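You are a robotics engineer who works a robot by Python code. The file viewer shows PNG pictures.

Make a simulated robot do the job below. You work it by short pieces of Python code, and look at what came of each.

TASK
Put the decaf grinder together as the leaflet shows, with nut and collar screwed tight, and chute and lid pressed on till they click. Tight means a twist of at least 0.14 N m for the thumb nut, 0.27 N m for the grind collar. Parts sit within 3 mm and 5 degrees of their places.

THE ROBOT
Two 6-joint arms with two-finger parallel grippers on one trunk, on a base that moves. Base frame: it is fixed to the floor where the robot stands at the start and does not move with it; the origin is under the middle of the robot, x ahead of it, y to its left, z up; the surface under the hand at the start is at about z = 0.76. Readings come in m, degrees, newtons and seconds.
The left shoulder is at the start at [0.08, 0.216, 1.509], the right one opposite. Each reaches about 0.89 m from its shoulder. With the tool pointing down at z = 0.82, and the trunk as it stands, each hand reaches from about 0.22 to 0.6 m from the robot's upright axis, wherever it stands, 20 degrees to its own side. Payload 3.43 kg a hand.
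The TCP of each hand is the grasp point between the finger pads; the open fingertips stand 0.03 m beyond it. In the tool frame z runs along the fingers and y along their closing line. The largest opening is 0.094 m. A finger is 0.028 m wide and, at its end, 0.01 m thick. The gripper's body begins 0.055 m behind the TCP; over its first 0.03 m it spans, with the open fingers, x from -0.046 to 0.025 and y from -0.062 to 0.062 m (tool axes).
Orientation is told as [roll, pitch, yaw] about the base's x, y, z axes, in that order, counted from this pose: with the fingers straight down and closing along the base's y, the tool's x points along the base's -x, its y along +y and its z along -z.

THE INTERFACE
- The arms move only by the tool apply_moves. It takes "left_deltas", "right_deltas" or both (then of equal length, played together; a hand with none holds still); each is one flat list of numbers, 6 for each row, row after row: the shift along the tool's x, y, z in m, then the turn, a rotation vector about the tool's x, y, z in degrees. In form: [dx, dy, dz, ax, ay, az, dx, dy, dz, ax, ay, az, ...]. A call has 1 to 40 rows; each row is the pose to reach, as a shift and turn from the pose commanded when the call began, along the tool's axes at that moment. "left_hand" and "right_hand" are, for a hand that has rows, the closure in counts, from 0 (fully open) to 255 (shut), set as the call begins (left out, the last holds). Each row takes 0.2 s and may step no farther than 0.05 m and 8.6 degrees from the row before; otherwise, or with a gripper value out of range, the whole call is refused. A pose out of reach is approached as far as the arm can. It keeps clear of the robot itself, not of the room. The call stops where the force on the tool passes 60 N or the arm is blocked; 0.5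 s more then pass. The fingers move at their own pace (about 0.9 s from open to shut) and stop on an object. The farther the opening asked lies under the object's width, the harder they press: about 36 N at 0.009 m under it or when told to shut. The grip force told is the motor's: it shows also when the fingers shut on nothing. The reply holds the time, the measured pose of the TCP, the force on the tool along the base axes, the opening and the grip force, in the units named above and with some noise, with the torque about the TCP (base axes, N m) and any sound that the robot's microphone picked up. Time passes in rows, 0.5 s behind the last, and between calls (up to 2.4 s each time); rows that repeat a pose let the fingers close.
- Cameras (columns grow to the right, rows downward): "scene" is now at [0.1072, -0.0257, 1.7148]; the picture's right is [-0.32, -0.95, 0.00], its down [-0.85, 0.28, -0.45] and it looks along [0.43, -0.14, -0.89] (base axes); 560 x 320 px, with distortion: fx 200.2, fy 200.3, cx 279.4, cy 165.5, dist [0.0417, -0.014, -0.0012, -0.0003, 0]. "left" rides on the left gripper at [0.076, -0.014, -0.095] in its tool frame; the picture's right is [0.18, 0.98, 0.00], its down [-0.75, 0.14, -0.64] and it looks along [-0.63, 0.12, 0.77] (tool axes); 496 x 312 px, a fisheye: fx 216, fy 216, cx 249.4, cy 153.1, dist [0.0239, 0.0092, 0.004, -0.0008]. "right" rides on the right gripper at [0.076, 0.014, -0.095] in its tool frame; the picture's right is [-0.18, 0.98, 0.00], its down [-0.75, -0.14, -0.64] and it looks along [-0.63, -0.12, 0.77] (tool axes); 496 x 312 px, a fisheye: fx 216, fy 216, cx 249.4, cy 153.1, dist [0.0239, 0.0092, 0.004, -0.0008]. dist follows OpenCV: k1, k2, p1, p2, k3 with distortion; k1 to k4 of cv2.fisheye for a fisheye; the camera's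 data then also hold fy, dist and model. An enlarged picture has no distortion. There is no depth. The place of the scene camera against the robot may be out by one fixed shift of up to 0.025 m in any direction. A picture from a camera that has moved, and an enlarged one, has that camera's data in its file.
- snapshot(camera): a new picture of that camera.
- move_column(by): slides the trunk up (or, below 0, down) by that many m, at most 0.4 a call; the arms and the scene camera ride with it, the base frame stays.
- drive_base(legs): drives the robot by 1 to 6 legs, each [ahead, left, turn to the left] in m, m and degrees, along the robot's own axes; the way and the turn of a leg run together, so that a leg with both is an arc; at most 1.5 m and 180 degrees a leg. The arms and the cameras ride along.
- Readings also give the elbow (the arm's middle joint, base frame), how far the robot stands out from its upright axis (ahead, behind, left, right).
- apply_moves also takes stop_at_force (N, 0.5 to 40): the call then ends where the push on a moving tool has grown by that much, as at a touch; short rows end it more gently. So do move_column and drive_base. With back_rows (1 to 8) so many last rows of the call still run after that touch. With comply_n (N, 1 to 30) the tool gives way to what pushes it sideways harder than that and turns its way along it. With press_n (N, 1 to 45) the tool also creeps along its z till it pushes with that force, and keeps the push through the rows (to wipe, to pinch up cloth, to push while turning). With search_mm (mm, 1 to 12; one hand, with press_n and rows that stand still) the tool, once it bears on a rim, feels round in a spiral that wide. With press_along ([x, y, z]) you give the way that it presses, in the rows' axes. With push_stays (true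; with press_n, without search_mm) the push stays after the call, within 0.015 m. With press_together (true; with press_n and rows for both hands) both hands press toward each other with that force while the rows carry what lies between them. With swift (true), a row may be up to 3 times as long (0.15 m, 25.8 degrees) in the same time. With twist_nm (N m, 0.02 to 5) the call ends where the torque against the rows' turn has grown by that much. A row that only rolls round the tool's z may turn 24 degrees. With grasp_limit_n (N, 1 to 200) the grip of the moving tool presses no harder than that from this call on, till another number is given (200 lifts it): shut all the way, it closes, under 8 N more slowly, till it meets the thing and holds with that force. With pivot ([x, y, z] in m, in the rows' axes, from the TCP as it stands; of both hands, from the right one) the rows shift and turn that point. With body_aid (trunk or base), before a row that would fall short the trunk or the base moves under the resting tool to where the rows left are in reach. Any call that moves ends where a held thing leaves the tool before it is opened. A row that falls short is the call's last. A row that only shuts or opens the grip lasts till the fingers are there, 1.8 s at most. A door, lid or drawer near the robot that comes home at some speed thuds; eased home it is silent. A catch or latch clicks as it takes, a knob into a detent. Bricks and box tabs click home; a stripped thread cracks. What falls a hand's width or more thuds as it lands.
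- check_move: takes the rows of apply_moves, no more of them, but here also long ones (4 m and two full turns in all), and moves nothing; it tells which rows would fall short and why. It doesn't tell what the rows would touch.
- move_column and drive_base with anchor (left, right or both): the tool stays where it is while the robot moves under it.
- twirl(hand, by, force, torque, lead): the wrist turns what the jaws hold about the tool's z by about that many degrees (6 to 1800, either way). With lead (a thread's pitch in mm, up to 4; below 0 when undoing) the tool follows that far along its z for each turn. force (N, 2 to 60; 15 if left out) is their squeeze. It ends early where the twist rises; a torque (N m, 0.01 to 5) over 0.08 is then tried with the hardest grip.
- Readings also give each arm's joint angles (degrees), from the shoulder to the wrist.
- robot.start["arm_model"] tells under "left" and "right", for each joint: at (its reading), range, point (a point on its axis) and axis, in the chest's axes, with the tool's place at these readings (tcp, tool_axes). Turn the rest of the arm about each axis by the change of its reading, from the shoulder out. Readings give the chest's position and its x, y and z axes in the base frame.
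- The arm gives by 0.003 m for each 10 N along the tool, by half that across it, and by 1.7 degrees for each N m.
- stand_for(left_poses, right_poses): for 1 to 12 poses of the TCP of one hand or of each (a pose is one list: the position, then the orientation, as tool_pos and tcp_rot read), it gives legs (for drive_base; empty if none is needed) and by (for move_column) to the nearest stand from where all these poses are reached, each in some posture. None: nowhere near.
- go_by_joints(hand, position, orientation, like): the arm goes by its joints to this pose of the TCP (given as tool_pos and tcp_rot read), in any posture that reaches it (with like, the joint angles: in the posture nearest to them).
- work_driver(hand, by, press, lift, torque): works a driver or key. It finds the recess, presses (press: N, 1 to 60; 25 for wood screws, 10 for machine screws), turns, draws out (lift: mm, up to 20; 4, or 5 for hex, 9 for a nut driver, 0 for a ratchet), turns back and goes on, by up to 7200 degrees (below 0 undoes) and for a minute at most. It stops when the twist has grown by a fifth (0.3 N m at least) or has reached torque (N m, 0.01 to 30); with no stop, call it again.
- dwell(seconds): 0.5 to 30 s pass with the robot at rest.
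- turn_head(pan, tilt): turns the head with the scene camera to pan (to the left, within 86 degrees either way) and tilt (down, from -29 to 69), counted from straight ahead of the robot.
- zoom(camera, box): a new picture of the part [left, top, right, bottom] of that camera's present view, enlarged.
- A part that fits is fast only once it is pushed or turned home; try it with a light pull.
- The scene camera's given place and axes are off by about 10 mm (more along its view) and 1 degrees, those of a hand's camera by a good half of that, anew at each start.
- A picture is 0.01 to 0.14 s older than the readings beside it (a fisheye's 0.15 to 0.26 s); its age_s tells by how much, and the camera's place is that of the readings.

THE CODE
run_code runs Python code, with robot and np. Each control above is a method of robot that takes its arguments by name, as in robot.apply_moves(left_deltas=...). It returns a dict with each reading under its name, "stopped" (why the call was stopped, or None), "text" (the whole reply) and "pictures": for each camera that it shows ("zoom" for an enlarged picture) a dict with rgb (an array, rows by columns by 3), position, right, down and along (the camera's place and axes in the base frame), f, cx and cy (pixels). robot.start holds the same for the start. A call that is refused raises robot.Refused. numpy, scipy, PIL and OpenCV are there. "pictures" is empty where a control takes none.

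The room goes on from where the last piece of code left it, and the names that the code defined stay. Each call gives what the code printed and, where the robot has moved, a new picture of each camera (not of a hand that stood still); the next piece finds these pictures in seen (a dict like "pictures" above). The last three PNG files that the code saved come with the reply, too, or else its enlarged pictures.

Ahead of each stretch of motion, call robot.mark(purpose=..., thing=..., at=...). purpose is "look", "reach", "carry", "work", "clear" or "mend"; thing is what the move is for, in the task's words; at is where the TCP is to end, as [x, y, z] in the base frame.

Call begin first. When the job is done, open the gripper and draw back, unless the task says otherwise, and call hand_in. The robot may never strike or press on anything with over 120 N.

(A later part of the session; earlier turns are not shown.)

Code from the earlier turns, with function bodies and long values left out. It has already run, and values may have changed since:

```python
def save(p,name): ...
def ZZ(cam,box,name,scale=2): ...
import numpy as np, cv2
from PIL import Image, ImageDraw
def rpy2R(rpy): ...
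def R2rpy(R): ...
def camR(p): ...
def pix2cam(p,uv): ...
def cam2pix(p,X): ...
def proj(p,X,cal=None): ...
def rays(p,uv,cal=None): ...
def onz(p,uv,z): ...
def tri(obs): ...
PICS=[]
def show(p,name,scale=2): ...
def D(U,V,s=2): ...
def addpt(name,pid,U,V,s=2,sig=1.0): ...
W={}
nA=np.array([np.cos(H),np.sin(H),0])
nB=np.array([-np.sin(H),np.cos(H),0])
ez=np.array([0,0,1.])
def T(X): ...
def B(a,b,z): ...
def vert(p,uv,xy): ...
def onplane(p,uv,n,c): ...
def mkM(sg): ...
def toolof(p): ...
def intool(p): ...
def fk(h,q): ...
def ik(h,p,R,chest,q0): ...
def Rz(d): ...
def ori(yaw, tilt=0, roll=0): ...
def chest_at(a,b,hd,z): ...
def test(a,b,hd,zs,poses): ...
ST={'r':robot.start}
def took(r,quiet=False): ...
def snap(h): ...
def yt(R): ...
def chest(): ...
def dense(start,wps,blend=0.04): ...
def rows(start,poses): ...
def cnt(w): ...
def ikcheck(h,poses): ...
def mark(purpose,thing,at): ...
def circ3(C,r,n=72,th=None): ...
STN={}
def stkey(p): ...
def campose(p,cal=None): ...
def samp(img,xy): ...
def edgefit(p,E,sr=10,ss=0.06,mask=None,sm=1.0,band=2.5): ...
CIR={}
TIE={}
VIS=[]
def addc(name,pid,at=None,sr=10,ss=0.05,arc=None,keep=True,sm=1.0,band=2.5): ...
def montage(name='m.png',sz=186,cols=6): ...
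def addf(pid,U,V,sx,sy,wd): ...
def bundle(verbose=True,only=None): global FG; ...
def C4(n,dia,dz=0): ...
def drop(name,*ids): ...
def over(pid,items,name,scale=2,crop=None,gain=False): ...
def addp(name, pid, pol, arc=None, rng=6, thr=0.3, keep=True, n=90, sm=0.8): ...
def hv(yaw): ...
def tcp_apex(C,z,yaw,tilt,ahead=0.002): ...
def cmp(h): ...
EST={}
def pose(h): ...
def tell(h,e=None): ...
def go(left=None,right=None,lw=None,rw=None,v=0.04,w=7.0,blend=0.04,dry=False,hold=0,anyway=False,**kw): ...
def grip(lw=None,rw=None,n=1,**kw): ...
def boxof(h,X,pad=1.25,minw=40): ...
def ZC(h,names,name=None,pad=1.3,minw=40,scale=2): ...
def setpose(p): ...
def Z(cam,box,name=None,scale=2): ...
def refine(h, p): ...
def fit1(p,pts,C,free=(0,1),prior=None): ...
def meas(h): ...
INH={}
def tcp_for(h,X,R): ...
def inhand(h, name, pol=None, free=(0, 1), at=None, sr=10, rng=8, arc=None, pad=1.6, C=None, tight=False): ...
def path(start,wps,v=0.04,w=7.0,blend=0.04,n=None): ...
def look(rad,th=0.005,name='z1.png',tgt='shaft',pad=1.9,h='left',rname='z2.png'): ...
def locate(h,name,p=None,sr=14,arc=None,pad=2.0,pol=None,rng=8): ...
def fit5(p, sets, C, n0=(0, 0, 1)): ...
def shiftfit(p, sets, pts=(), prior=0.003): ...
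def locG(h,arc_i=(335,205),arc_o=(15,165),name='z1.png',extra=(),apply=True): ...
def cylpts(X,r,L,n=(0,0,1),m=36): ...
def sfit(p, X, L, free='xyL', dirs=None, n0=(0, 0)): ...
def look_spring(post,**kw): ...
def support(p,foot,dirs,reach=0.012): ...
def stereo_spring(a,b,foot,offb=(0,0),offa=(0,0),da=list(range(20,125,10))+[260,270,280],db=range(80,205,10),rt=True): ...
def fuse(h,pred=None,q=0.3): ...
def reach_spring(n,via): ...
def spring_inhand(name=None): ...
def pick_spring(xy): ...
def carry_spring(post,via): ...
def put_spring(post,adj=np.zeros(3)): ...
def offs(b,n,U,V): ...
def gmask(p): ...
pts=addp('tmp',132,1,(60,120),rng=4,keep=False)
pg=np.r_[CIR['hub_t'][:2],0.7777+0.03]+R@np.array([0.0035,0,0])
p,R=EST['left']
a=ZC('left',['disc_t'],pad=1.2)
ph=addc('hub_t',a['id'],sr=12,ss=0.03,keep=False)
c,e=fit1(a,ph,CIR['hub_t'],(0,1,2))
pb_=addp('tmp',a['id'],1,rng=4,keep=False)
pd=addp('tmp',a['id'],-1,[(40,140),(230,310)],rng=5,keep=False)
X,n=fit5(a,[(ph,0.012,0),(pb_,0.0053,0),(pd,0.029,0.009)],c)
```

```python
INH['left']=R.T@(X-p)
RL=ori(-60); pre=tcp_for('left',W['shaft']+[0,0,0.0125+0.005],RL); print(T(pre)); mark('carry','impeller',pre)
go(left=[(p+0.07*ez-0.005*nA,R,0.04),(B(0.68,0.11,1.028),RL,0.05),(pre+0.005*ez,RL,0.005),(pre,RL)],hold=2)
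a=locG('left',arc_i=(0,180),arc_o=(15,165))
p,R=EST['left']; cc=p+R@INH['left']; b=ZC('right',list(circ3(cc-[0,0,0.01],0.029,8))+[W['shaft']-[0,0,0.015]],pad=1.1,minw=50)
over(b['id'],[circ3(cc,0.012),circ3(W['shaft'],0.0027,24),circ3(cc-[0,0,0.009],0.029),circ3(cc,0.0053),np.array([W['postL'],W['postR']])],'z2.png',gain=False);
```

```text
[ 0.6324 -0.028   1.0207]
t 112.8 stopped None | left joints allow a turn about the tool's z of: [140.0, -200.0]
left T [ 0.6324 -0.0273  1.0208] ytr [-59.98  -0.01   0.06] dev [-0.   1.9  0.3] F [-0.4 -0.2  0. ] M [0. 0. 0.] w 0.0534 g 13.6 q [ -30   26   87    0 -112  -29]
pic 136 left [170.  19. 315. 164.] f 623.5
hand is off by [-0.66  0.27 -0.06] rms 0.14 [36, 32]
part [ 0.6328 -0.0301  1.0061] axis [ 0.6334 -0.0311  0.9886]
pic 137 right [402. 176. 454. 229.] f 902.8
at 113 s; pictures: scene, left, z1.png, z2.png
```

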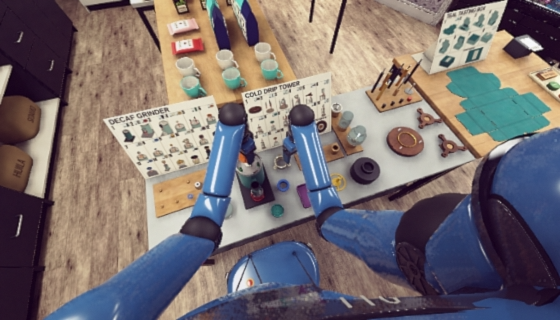

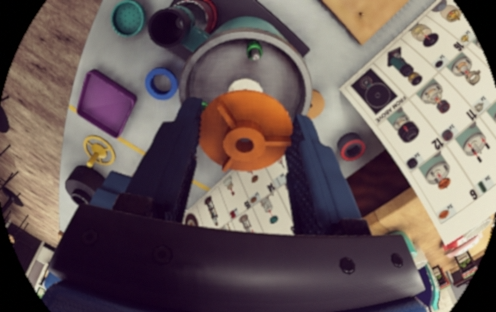

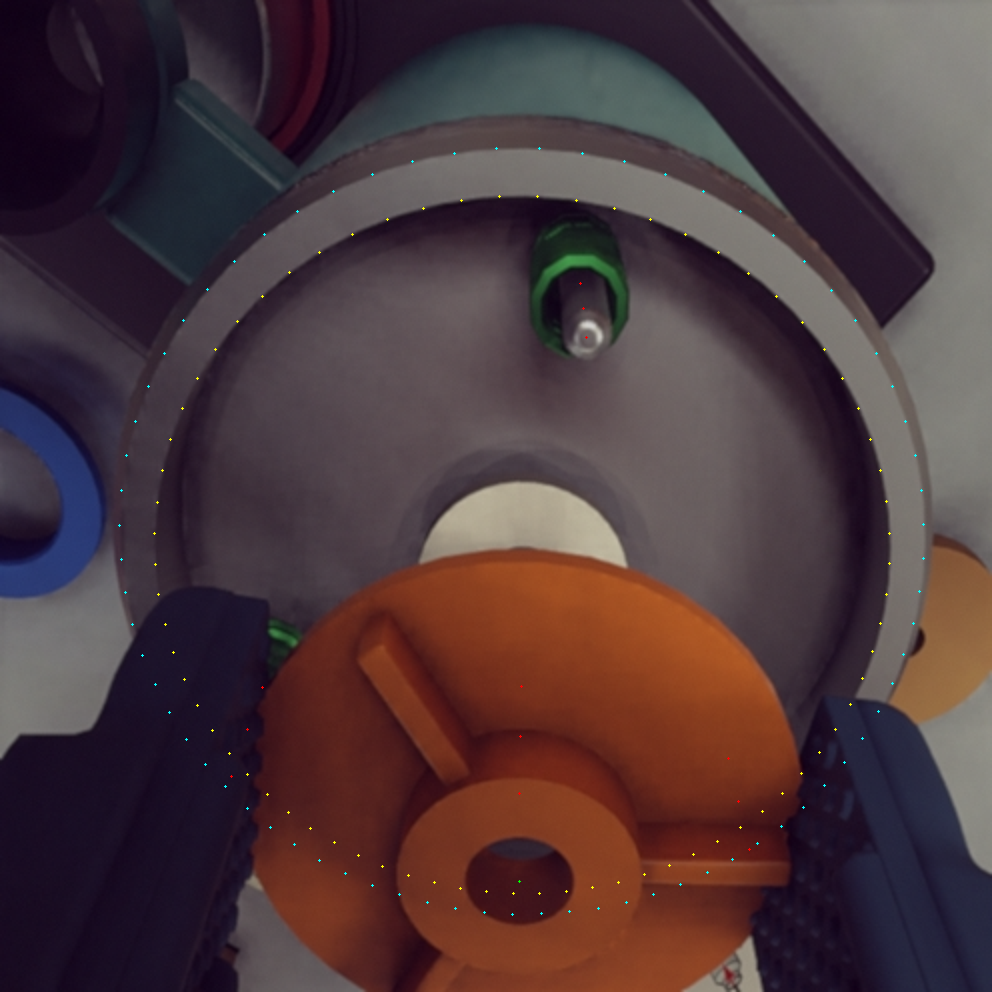

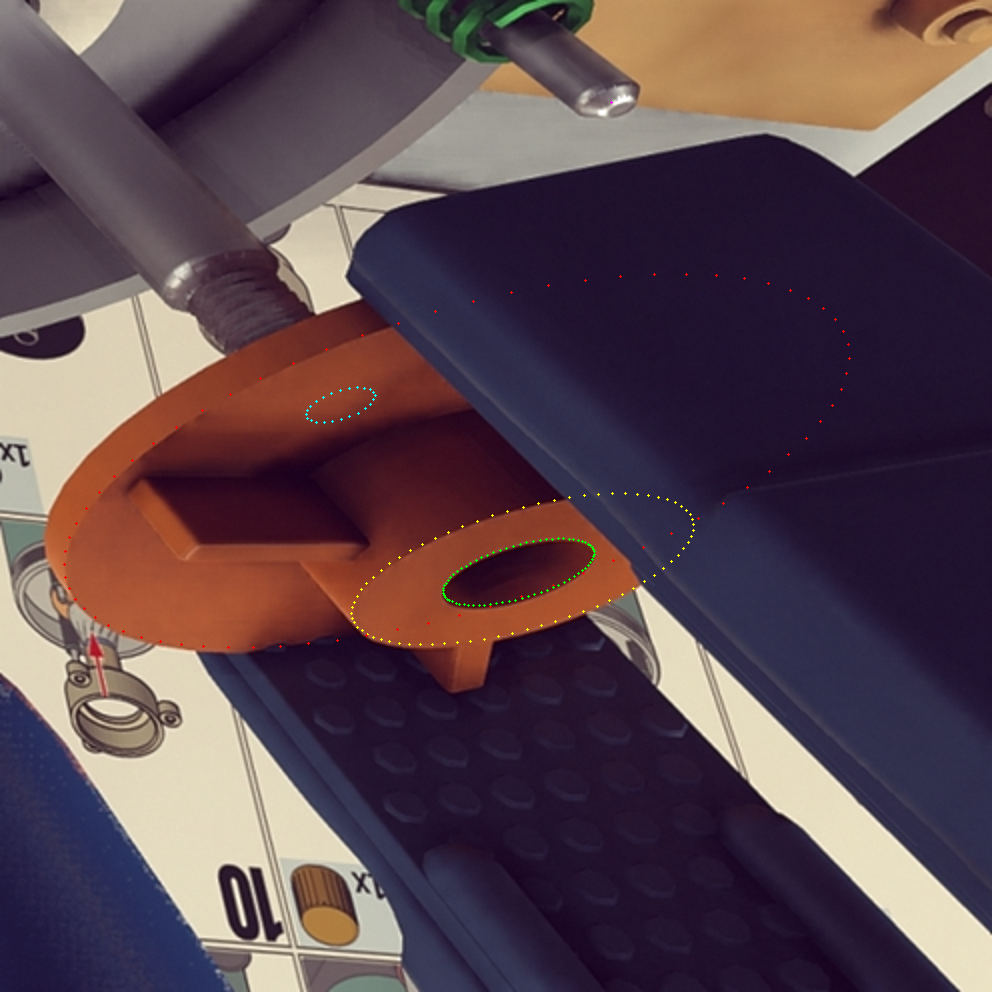

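```python
R=ori(-60); pk=tcp_for('left',np.r_[W['shaft'][:2],0.9525],R); p,_=EST['left']; mark('carry','impeller',pk)
go(left=[(np.r_[pk[:2],p[2]-0.002],R,0.001),(pk,R)],v=0.007,stop_at_force=5)
p,R=EST['left']; print('hub top',T(p+R@INH['left']))
a=Z('left',[170,50,325,205],'z1.png')
```

```text
t 114.7 stopped stopped in row 5 (left hand): the force on the tool changed by as much as was asked; the commanded pose now lies on the row's line, as far along as the tool got | left joints allow a turn about the tool's z of: [140.0, -200.0] ; stopped in row 5 (left hand): the force on the tool changed by as much as was asked; the commanded pose now lies on the row's line, as far along as the tool got
left T [ 0.6324 -0.0281  1.001 ] ytr [-59.9   -0.02   0.04] dev None F [ 0.3  0.1 -0.4] M [ 0.04 -0.03 -0.02] w 0.0531 g 12.6 q [ -31   25   84    0 -109  -29]
hub top [ 0.6335 -0.0312  0.9863]
at 115 s; pictures: scene, left, z1.png
```

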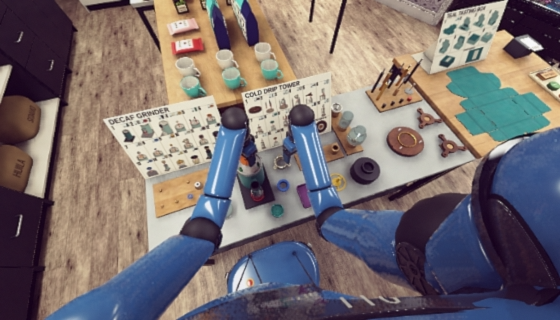

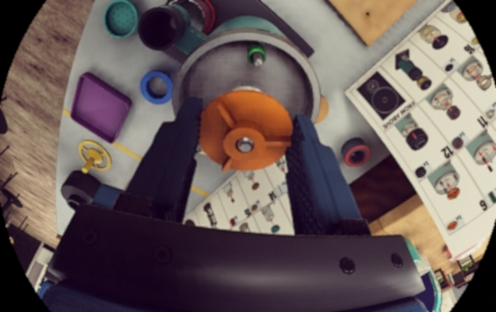

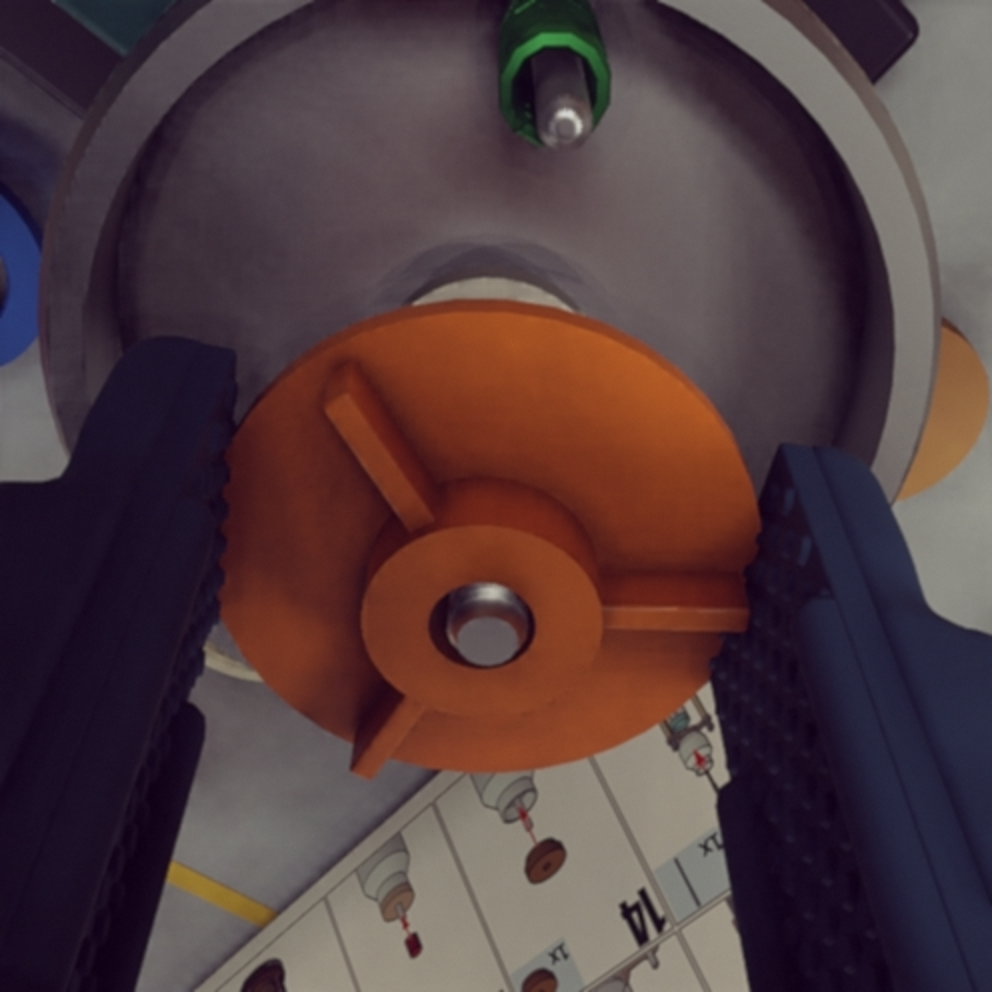

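```python
import inspect
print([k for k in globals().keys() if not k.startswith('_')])
tell('left'); tell('right')
p,R=EST['left']; cc=p+R@INH['left']; print(T(cc),INH)
a=ZC('left',[cc+0.02*nA,cc-0.02*nA,cc+0.02*nB,cc-0.02*nB],'z1.png',pad=1.2)
b=Z('right',[355,115,455,215],'z2.png')
print({k:v for k,v in ST['r'].items() if k not in('pictures','text')})
```

```text
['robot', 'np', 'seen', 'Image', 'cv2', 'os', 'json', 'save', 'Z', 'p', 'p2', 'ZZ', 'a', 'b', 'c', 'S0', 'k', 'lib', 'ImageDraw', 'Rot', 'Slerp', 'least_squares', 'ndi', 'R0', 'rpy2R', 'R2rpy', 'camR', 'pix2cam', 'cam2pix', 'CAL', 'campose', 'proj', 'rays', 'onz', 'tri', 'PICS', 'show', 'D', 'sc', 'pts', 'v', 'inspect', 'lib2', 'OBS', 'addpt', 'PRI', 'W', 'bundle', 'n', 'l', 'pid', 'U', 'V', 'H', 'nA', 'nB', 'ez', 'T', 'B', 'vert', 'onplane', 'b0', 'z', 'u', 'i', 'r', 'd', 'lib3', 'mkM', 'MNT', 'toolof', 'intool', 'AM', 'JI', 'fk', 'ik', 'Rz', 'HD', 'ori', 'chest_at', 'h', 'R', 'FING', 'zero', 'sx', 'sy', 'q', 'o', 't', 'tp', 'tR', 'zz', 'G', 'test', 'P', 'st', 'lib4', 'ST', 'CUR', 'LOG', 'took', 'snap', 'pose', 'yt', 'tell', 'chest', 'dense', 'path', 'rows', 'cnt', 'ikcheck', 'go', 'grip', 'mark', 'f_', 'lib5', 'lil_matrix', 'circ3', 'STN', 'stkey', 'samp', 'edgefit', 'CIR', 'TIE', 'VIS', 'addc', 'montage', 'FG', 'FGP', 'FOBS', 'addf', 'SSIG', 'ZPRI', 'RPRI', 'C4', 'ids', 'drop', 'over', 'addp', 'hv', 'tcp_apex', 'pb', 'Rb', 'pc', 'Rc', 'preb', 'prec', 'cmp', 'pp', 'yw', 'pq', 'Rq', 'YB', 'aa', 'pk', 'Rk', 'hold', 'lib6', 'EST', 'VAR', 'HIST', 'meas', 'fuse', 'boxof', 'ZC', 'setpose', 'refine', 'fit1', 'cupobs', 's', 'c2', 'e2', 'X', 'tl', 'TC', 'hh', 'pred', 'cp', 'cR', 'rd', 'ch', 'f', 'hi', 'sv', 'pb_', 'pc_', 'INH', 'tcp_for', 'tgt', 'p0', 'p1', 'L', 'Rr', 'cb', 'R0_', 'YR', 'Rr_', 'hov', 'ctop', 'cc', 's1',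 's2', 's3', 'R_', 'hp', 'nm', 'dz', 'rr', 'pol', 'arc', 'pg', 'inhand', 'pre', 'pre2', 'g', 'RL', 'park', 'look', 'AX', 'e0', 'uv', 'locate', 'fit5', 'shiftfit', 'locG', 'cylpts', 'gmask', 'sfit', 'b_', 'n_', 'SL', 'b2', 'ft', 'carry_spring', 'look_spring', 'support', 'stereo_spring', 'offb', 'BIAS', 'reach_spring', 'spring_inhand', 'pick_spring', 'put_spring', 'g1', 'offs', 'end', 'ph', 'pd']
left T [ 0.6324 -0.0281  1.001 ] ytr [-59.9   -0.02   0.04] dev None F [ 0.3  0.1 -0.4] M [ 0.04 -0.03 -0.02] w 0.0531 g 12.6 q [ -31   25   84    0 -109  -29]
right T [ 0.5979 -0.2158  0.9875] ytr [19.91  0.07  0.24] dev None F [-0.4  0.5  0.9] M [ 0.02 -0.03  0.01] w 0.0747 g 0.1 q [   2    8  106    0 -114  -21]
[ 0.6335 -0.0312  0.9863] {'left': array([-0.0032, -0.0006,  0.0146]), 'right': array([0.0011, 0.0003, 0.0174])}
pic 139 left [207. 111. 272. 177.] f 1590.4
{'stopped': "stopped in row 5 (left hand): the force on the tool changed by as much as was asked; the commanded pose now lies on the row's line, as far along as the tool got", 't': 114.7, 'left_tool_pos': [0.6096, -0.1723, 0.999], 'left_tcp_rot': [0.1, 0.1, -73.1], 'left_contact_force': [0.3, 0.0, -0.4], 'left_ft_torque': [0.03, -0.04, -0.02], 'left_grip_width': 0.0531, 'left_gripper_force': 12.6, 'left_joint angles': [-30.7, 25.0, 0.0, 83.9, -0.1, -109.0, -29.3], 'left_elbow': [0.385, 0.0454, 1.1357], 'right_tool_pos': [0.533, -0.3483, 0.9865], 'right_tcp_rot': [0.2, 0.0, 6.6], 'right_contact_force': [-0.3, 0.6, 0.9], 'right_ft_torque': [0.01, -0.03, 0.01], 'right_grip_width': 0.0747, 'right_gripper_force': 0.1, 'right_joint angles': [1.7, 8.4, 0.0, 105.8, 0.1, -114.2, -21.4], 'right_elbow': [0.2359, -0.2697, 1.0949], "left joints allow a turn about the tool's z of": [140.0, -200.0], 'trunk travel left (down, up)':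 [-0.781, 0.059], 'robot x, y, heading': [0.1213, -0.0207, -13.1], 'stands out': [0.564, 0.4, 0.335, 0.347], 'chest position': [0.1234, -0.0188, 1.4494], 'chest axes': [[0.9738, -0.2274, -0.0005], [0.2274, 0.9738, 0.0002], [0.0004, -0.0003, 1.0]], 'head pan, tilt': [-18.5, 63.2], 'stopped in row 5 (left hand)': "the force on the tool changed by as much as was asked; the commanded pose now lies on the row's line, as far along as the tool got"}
at 115 s; pictures: z1.png, z2.png
```

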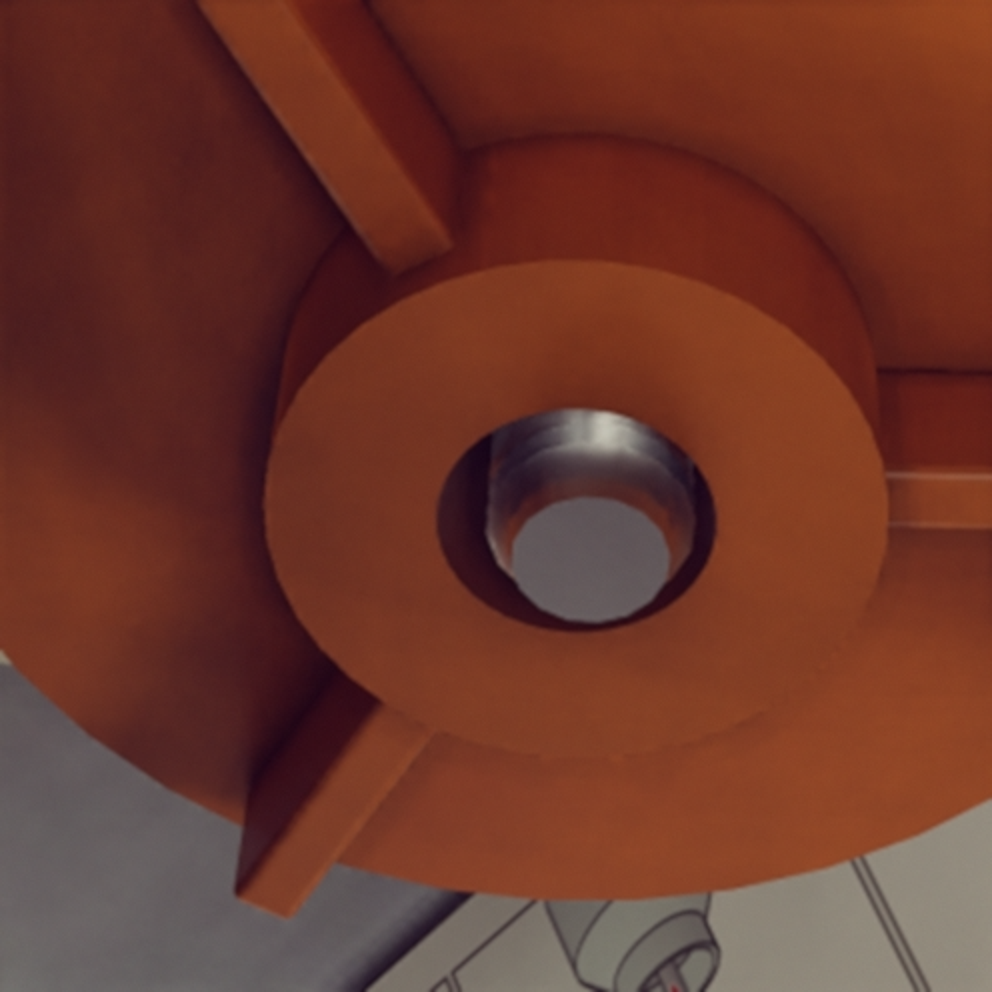

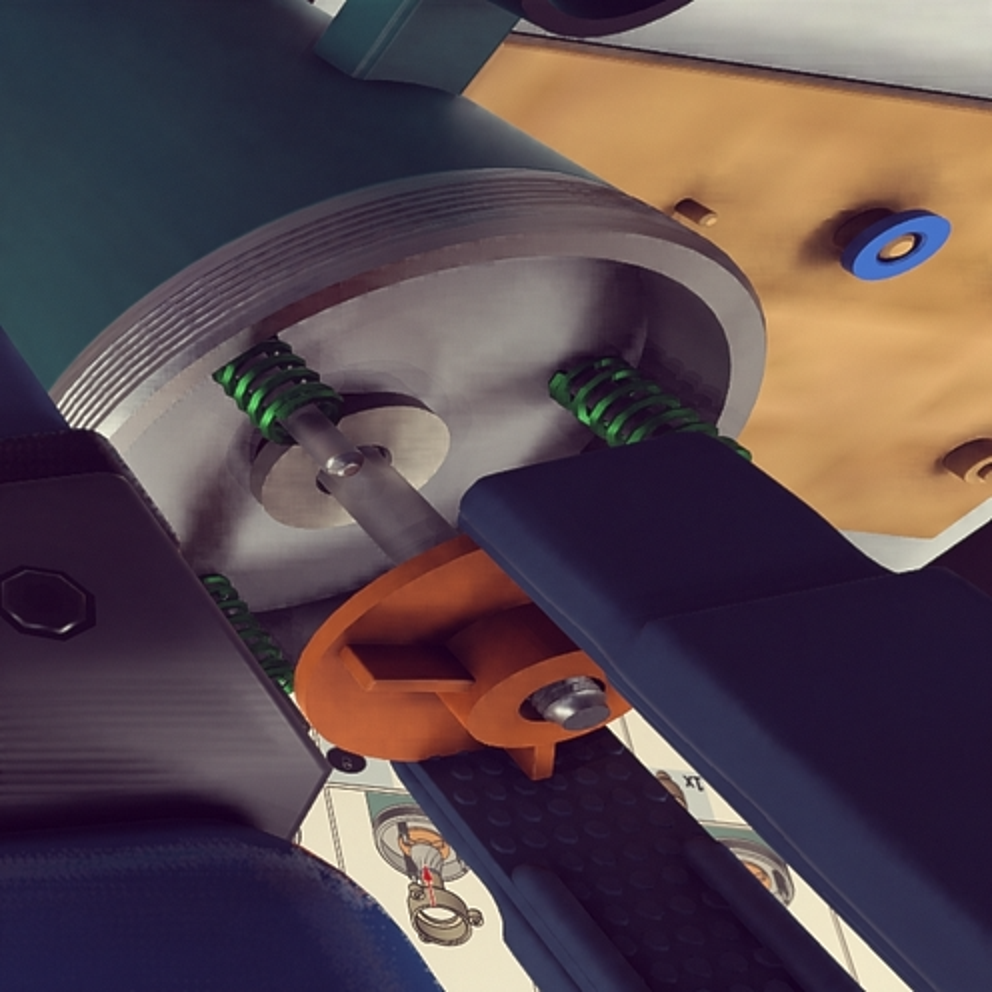

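```python
p,R=EST['left']
dr=np.array(a['right']); dr[2]=0; dr/=np.linalg.norm(dr)
mark('carry','impeller',p+0.00055*dr-0.034*ez)
p1=p+0.00055*dr+0.0003*ez
r=go(left=[(p1,R,0.0),(p1-0.0355*ez,R)],v=0.005,stop_at_force=4,hold=0)
p,R=EST['left']; cc=p+R@INH['left']; print(T(cc))
a=ZC('left',[cc+0.02*nA,cc-0.02*nA,cc+0.02*nB,cc-0.02*nB],'z1.png',pad=1.2)
b=Z('right',[355,115,455,215],'z2.png')
```

```text
t 115.7 stopped stopped in row 3 (left hand): the force on the tool changed by as much as was asked; the commanded pose now lies on the row's line, as far along as the tool got | left joints allow a turn about the tool's z of: [140.0, -200.0] ; stopped in row 3 (left hand): the force on the tool changed by as much as was asked; the commanded pose now lies on the row's line, as far along as the tool got
left T [ 0.6323 -0.0279  1.001 ] ytr [-59.9    0.02   0.06] dev None F [ 0.7 -0.3 -0.5] M [ 0.03 -0.    0.  ] w 0.0531 g 13.1 q [ -31   25   84    0 -109  -29]
[ 0.6334 -0.031   0.9864]
pic 141 left [207. 111. 272. 177.] f 1590.4
at 116 s; pictures: scene, z1.png, z2.png
```

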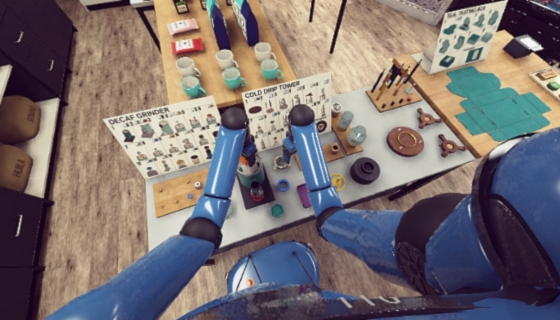

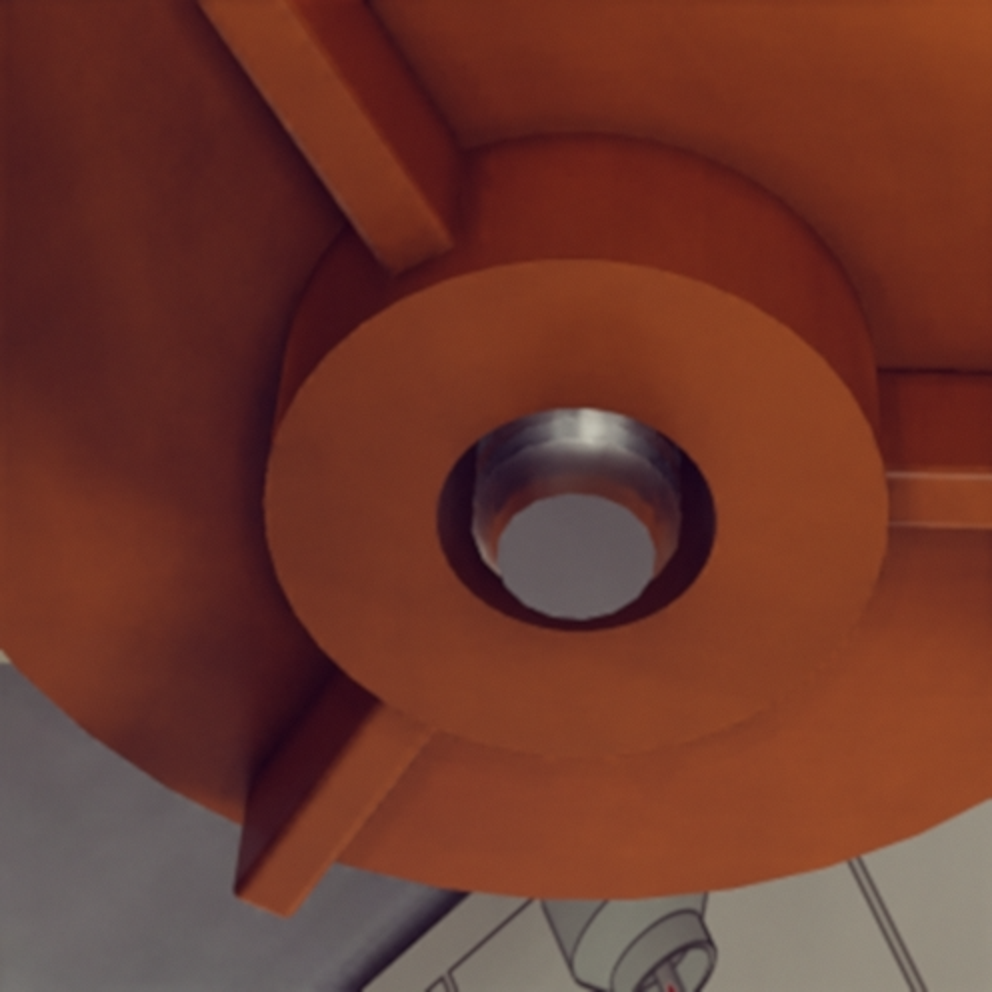

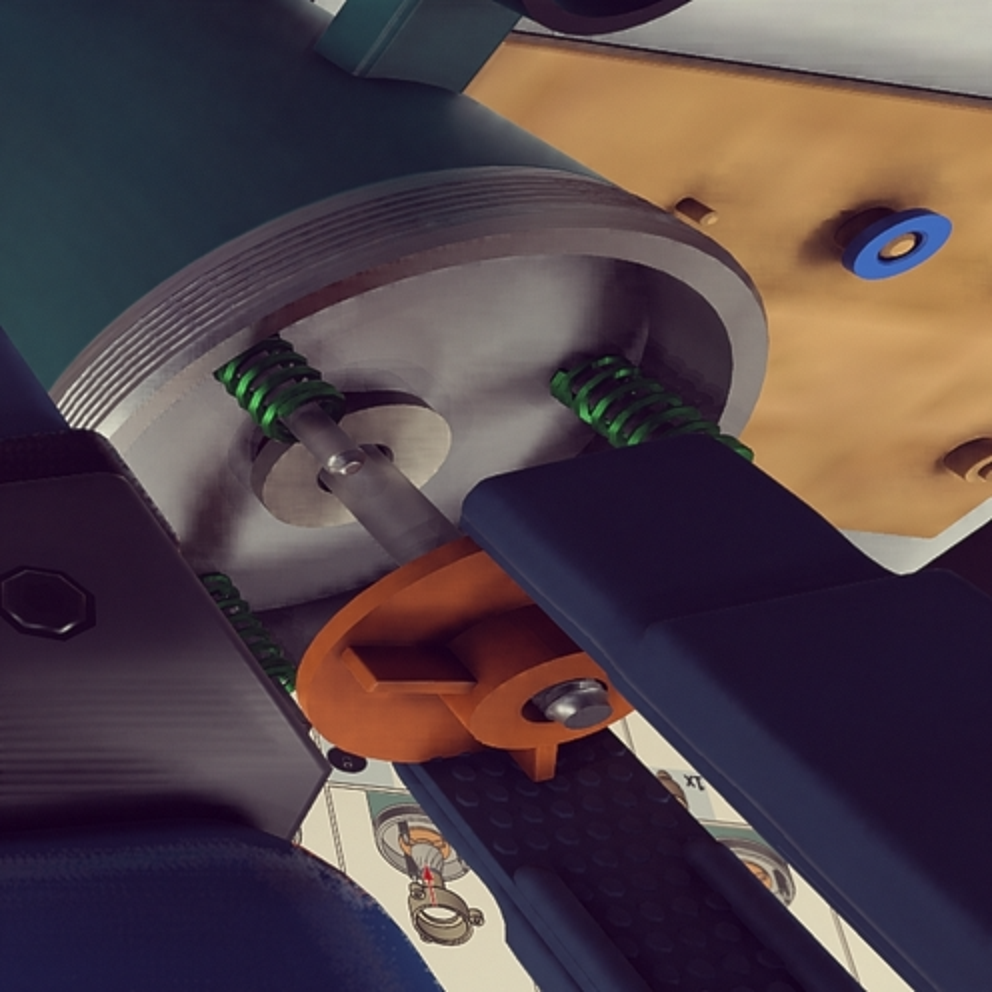

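```python
b2=Z('right',[355+44,115+62,355+68,115+82],'z2.png')
print(b2['id'],b2['rgb'].shape,b2['f'])
```

```text
143 (496, 496, 3) 1850.3
at 116 s; pictures: z2.png
```

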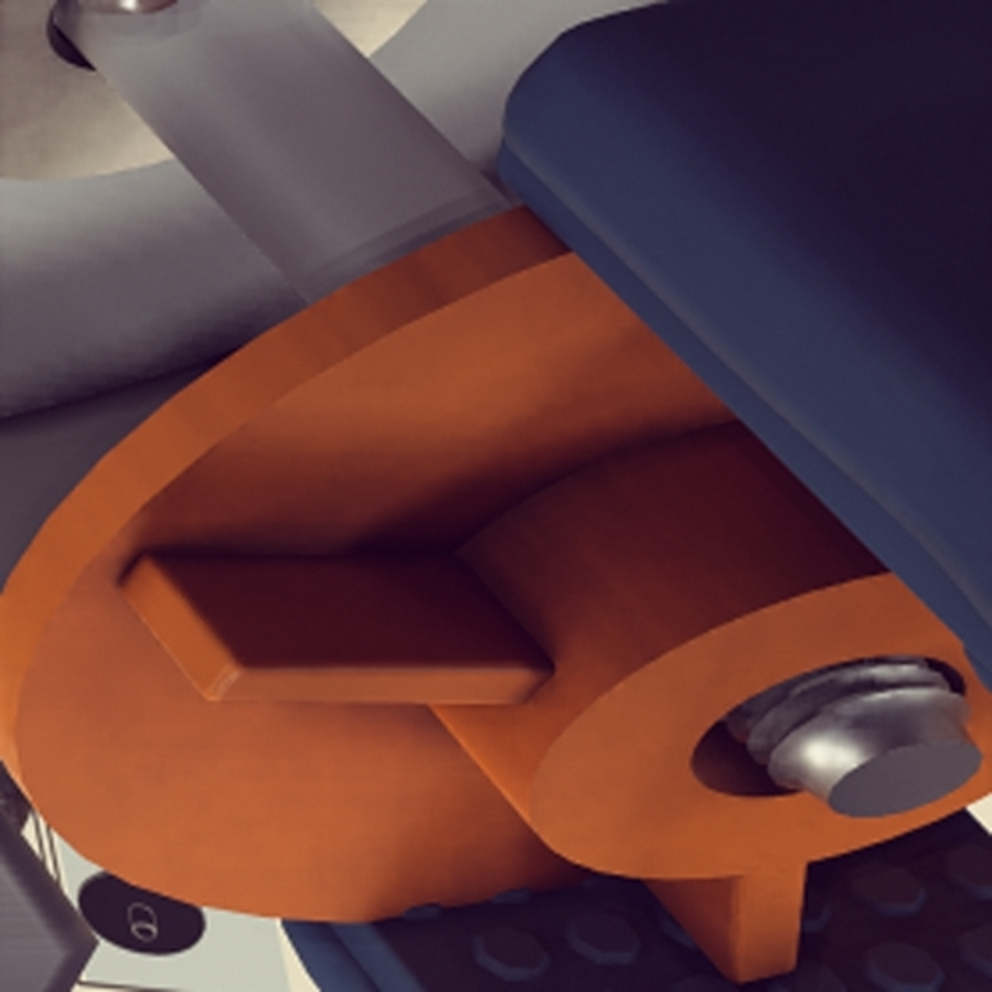

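```python
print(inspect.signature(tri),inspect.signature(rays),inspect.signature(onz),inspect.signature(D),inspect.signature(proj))
def tri2(obs):
    A=np.zeros((3,3));bb=np.zeros(3);L=[]
    for pic,uv in obs:
        o,d=rays(pic,np.array([uv],float)); d=np.ravel(d); d=d/np.linalg.norm(d); o=np.ravel(o); M=np.eye(3)-np.outer(d,d); A+=M; bb+=M@o; L.append((o,d))
    X=np.linalg.solve(A,bb); return X,[np.linalg.norm(np.cross(X-o,d)) for o,d in L]
try:
    Xb,e1=tri2([(a,D(577,519)),(b2,D(831,726))]); Xs,e2=tri2([(a,D(576,556)),(b2,D(905,781))])
    print(T(Xb),e1,T(Xs),e2); print('shaft-bore tool',R.T@(Xs-Xb)*1000)
except Exception as e:
    print('err',e); print(rays(a,np.array([D(577,519)])))
over(b2['id'],[circ3(np.r_[Xb,0.0053],0.0053),circ3(np.r_[Xs,0.003],0.003)],'z2.png')
```

```text
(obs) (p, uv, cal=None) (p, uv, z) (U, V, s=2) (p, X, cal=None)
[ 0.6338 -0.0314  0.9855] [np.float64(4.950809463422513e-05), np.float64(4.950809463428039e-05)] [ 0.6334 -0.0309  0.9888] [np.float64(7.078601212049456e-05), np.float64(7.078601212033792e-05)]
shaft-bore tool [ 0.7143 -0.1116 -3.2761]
at 116 s; pictures: z2.png
```

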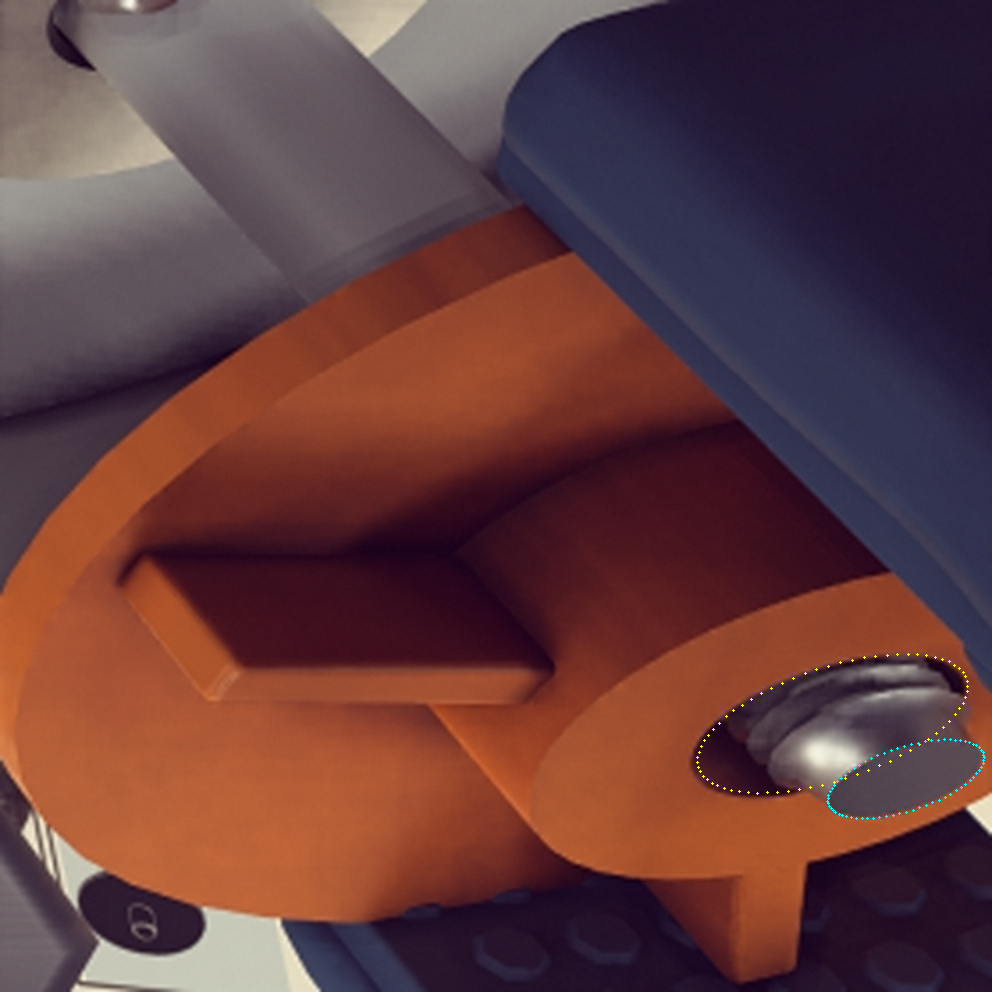

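```python
p,R=EST['left']
INH['left']=R.T@(Xb-p); print(INH['left'])
d=Xs-Xb; d[2]=0
p1=p+d+0.0003*ez
mark('carry','impeller',p1-0.0345*ez)
r=go(left=[(p1,R,0.0),(p1-0.0355*ez,R)],v=0.005,stop_at_force=4,hold=0)
p,R=EST['left']; cc=p+R@INH['left']; print(T(cc))
a=ZC('left',[cc+0.03*nA,cc-0.03*nA,cc+0.03*nB,cc-0.03*nB],'z1.png',pad=1.2)
b=Z('right',[355,115,455,215],'z2.png')
```

```text
[-0.0038 -0.0005  0.0155]
t 118.0 stopped None | left joints allow a turn about the tool's z of: [140.0, -200.0]
left T [ 0.6317 -0.0275  0.9658] ytr [-59.97   0.01   0.07] dev [-1.6 -1.1 -0.4] F [ 0.1  0.  -0.8] M [-0.    0.01  0.  ] w 0.0531 g 12.8 q [ -31   24   79    0 -103  -29]
[ 0.6332 -0.031   0.9503]
pic 144 left [192.  93. 291. 192.] f 1037.9
at 118 s; pictures: scene, left, z1.png, z2.png
```

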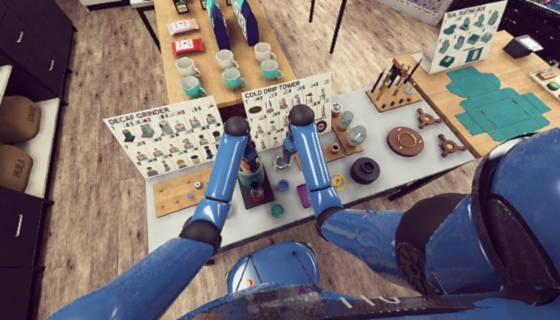

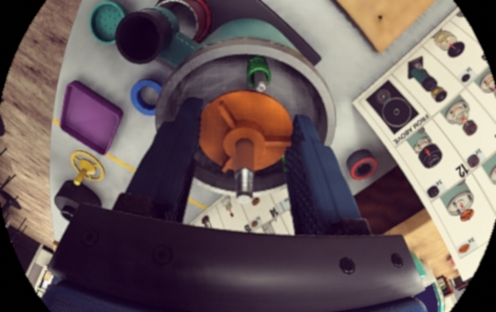

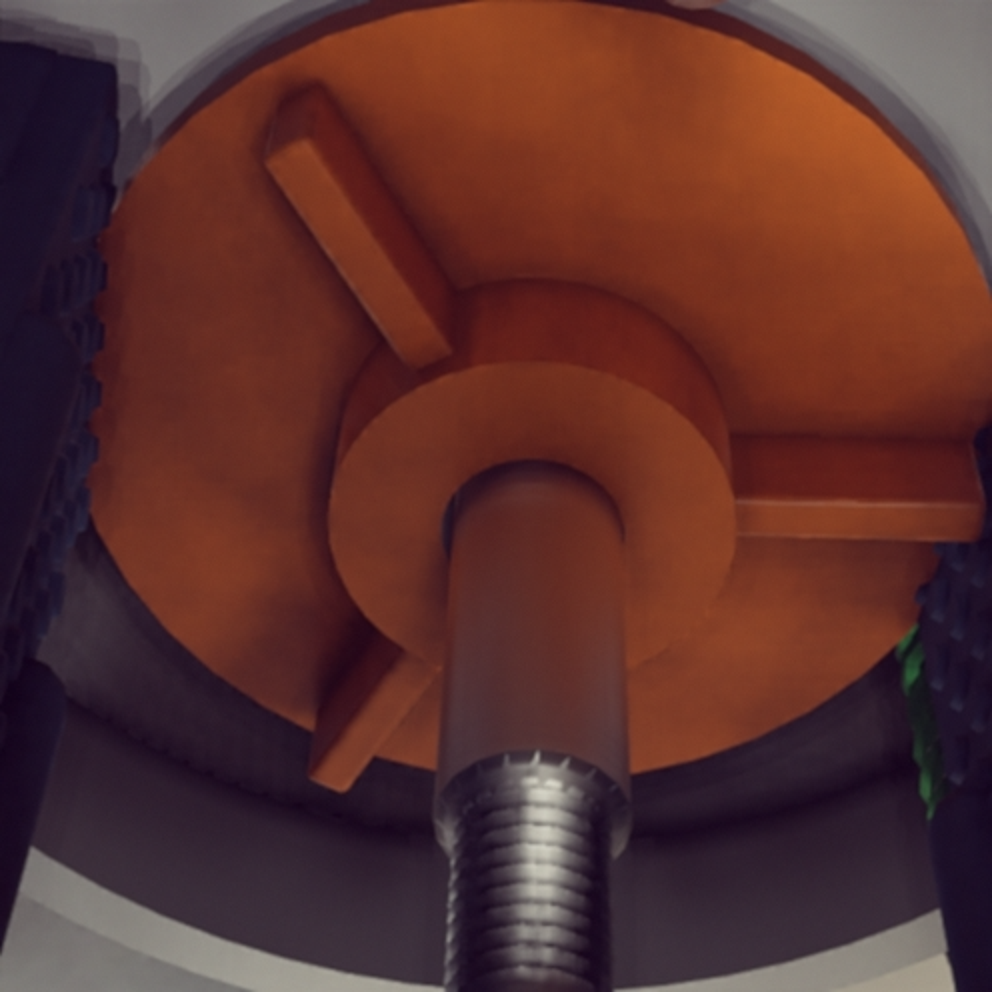

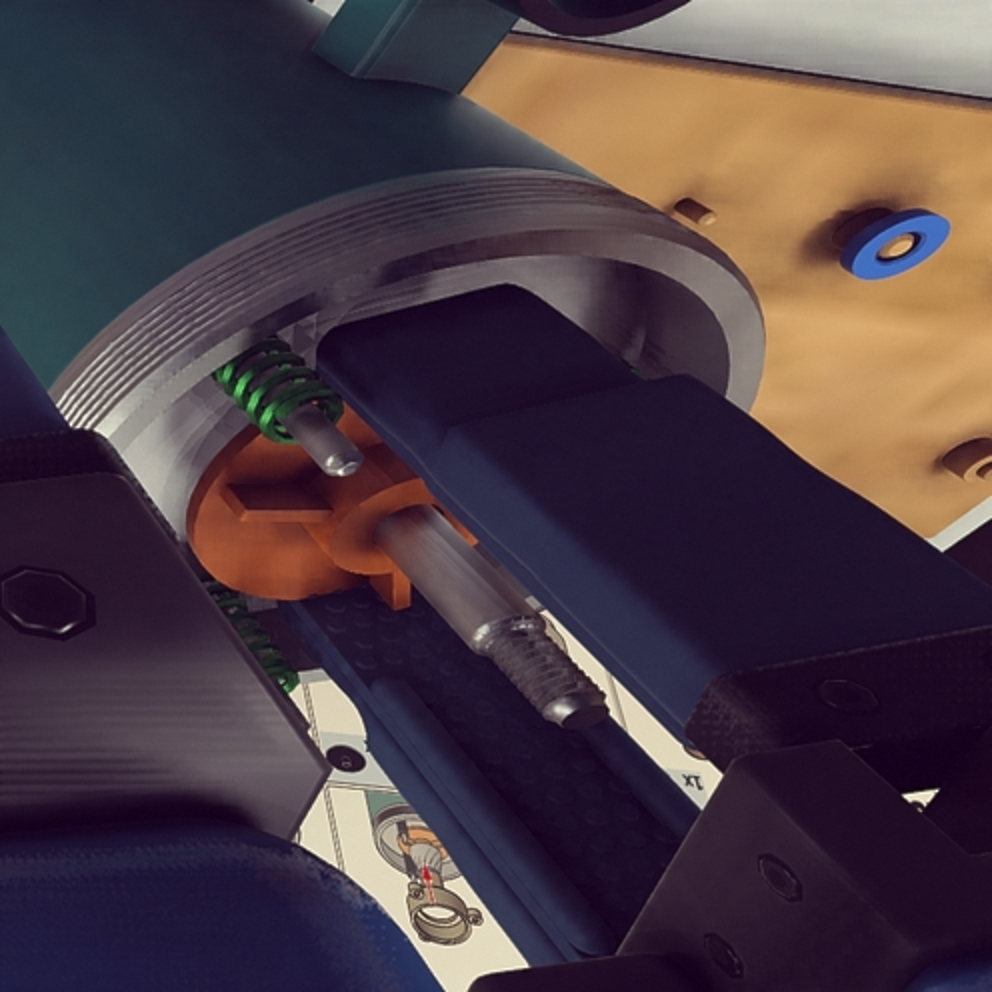

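```python
p,R=EST['left']
mark('carry','impeller',p-0.003*ez)
r=go(left=[(p-0.005*ez,R)],v=0.002,stop_at_force=3)
p,R=EST['left']; cc=p+R@INH['left']; print('hub top',T(cc))
b=Z('right',[355,115,455,215],'z2.png')
```

```text
t 119.3 stopped stopped in row 4 (left hand): the force on the tool changed by as much as was asked; the commanded pose now lies on the row's line, as far along as the tool got | left joints allow a turn about the tool's z of: [140.0, -200.0] ; stopped in row 4 (left hand): the force on the tool changed by as much as was asked; the commanded pose now lies on the row's line, as far along as the tool got
left T [ 0.6319 -0.0287  0.9619] ytr [-59.97   0.04   0.05] dev None F [0.3 0.7 0.8] M [-0.04  0.04 -0.03] w 0.0531 g 13.0 q [ -31   24   79    0 -103  -29]
hub top [ 0.6334 -0.0322  0.9463]
at 119 s; pictures: scene, z2.png
```

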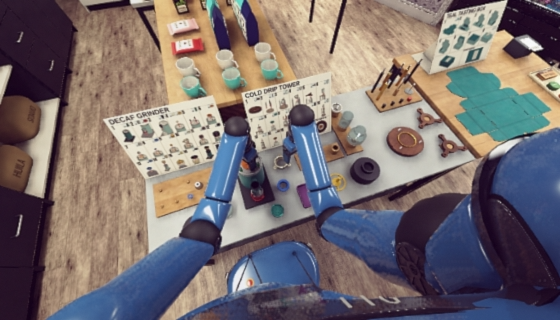

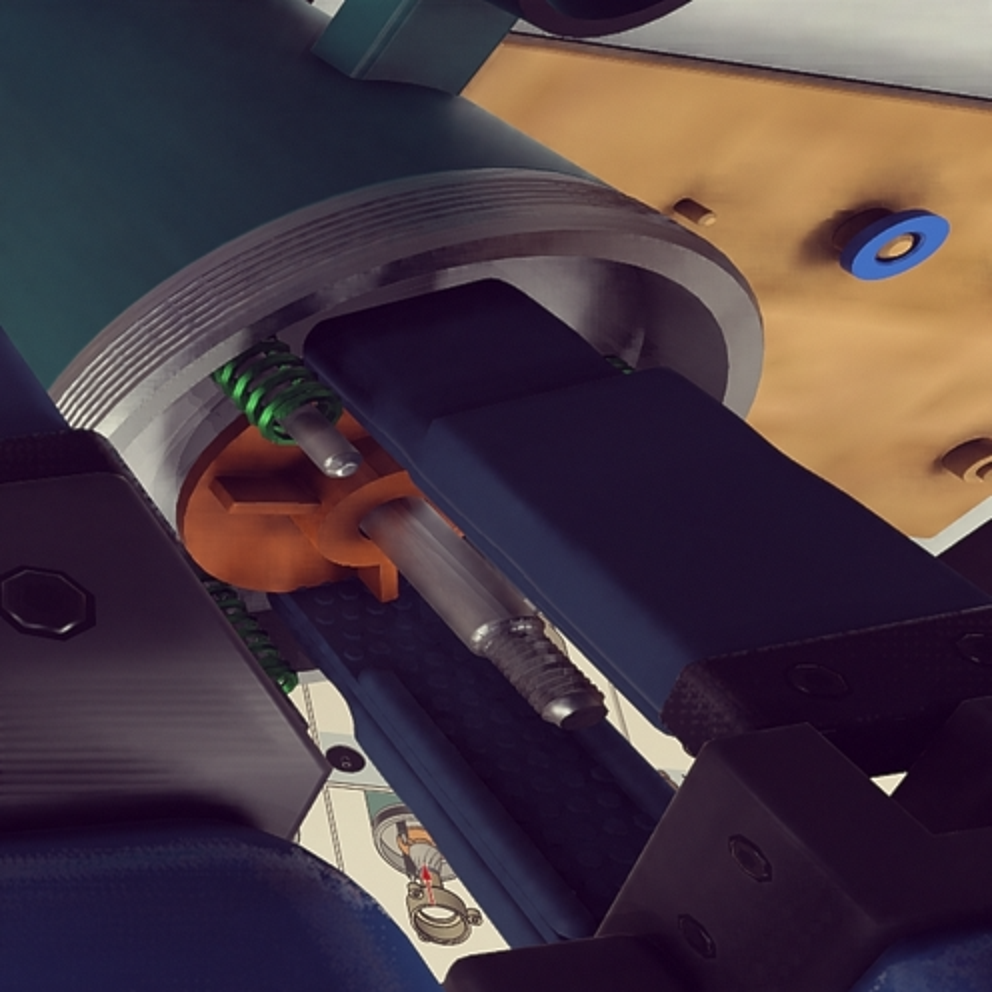

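```python
def cands(X,minf=600):
    out=[]
    for p in PICS:
        try:
            uv=np.ravel(proj(p,np.array([X[:3]])))
        except Exception as e: continue
        h,w=p['rgb'].shape[:2]
        o=campose(p)[0] if isinstance(campose(p),tuple) else np.array(p['position'])
        dist=np.linalg.norm(np.array(X[:3])-o)
        if np.dot(np.array(X[:3])-o,p['along'])>0 and 15<uv[0]<w-15 and 15<uv[1]<h-15: out.append((round(p['f']/dist/1000,1),p['id'],p['cam'],uv.round()))
    return sorted(out,key=lambda t:-t[0])
def crop(pid,X,half,S=480):
    p=PICS[pid]; uv=np.ravel(proj(p,np.array([X[:3]]))); o=campose(p)[0]; s=p['f']/np.linalg.norm(np.array(X[:3])-o)*half
    im=Image.fromarray(np.asarray(p['rgb']).astype('uint8')).crop((int(uv[0]-s),int(uv[1]-s),int(uv[0]+s),int(uv[1]+s))).resize((S,S),Image.LANCZOS)
    ImageDraw.Draw(im).text((4,4),str(pid),fill=(255,255,0)); return im
def sheet(X,half,name,n=4,ids=None):
    ids=ids or [c[1] for c in cands(X)[:n]]; S=480; im=Image.new('RGB',(S*2,S*((len(ids)+1)//2)))
    for i,pid in enumerate(ids): im.paste(crop(pid,X,half),(S*(i%2),S*(i//2)))
    im.save(name)
print(cands(CIR['cone_t'])[:8]); sheet(CIR['cone_t'][:3]-0.01*ez,0.03,'z1.png')
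print(cands(W['nut'])[:8]); sheet(W['nut']-0.008*ez,0.025,'z2.png')
print(list(CIR.keys()),list(W.keys()))
```

```text
[(np.float64(3.3), 81, 'left', array([365., 401.])), (np.float64(2.2), 0, 'scene', array([219., 190.])), (np.float64(2.2), 27, 'left', array([319., 235.])), (np.float64(2.0), 54, 'left', array([ 51., 351.])), (np.float64(1.9), 1, 'scene', array([483., 108.])), (np.float64(1.9), 2, 'left', array([284., 289.])), (np.float64(1.9), 130, 'right', array([132.,  80.])), (np.float64(1.5), 91, 'right', array([438., 170.]))]
[(np.float64(2.8), 109, 'right', array([462.,  16.])), (np.float64(2.8), 112, 'right', array([462.,  16.])), (np.float64(2.8), 115, 'right', array([439.,  27.])), (np.float64(2.7), 106, 'right', array([388.,  24.])), (np.float64(2.2), 0, 'scene', array([346., 199.])), (np.float64(2.1), 27, 'left', array([176., 183.])), (np.float64(1.8), 2, 'left', array([158., 223.])), (np.float64(1.6), 58, 'right', array([315., 466.]))]
['hold_o', 'hold_i', 'pring_i', 'cup_t', 'boot_t', 'rim_o', 'rim_i', 'gask_t', 'sieve_t', 'white_t', 'blue_t', 'brass_t', 'cone_t', 'lid_t', 'boot_i', 'pr_i', 'pr_o', 'pr_f', 'boot_b', 'cup_o', 'cup_b', 'tmp', 'boot2', 'boot2b', 'boot3', 'boot3i', 'chute_t', 'chute_i', 'chute_b', 'brass_i', 'hub_t', 'disc_t', 'bore_t'] ['bBR', 'blue', 'boot', 'cone', 'cuptop', 'flasktop', 'holder', 'knob', 'leafBL', 'leafBR', 'nut', 'pBL', 'pFL', 'pFR', 'pring', 's1', 's2', 's3', 'sieve', 'tabFL', 'white', 'shaft', 'postL', 'postB', 'shaftfoot', 'brass', 'postR']
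at 119 s; pictures: z1.png, z2.png
```

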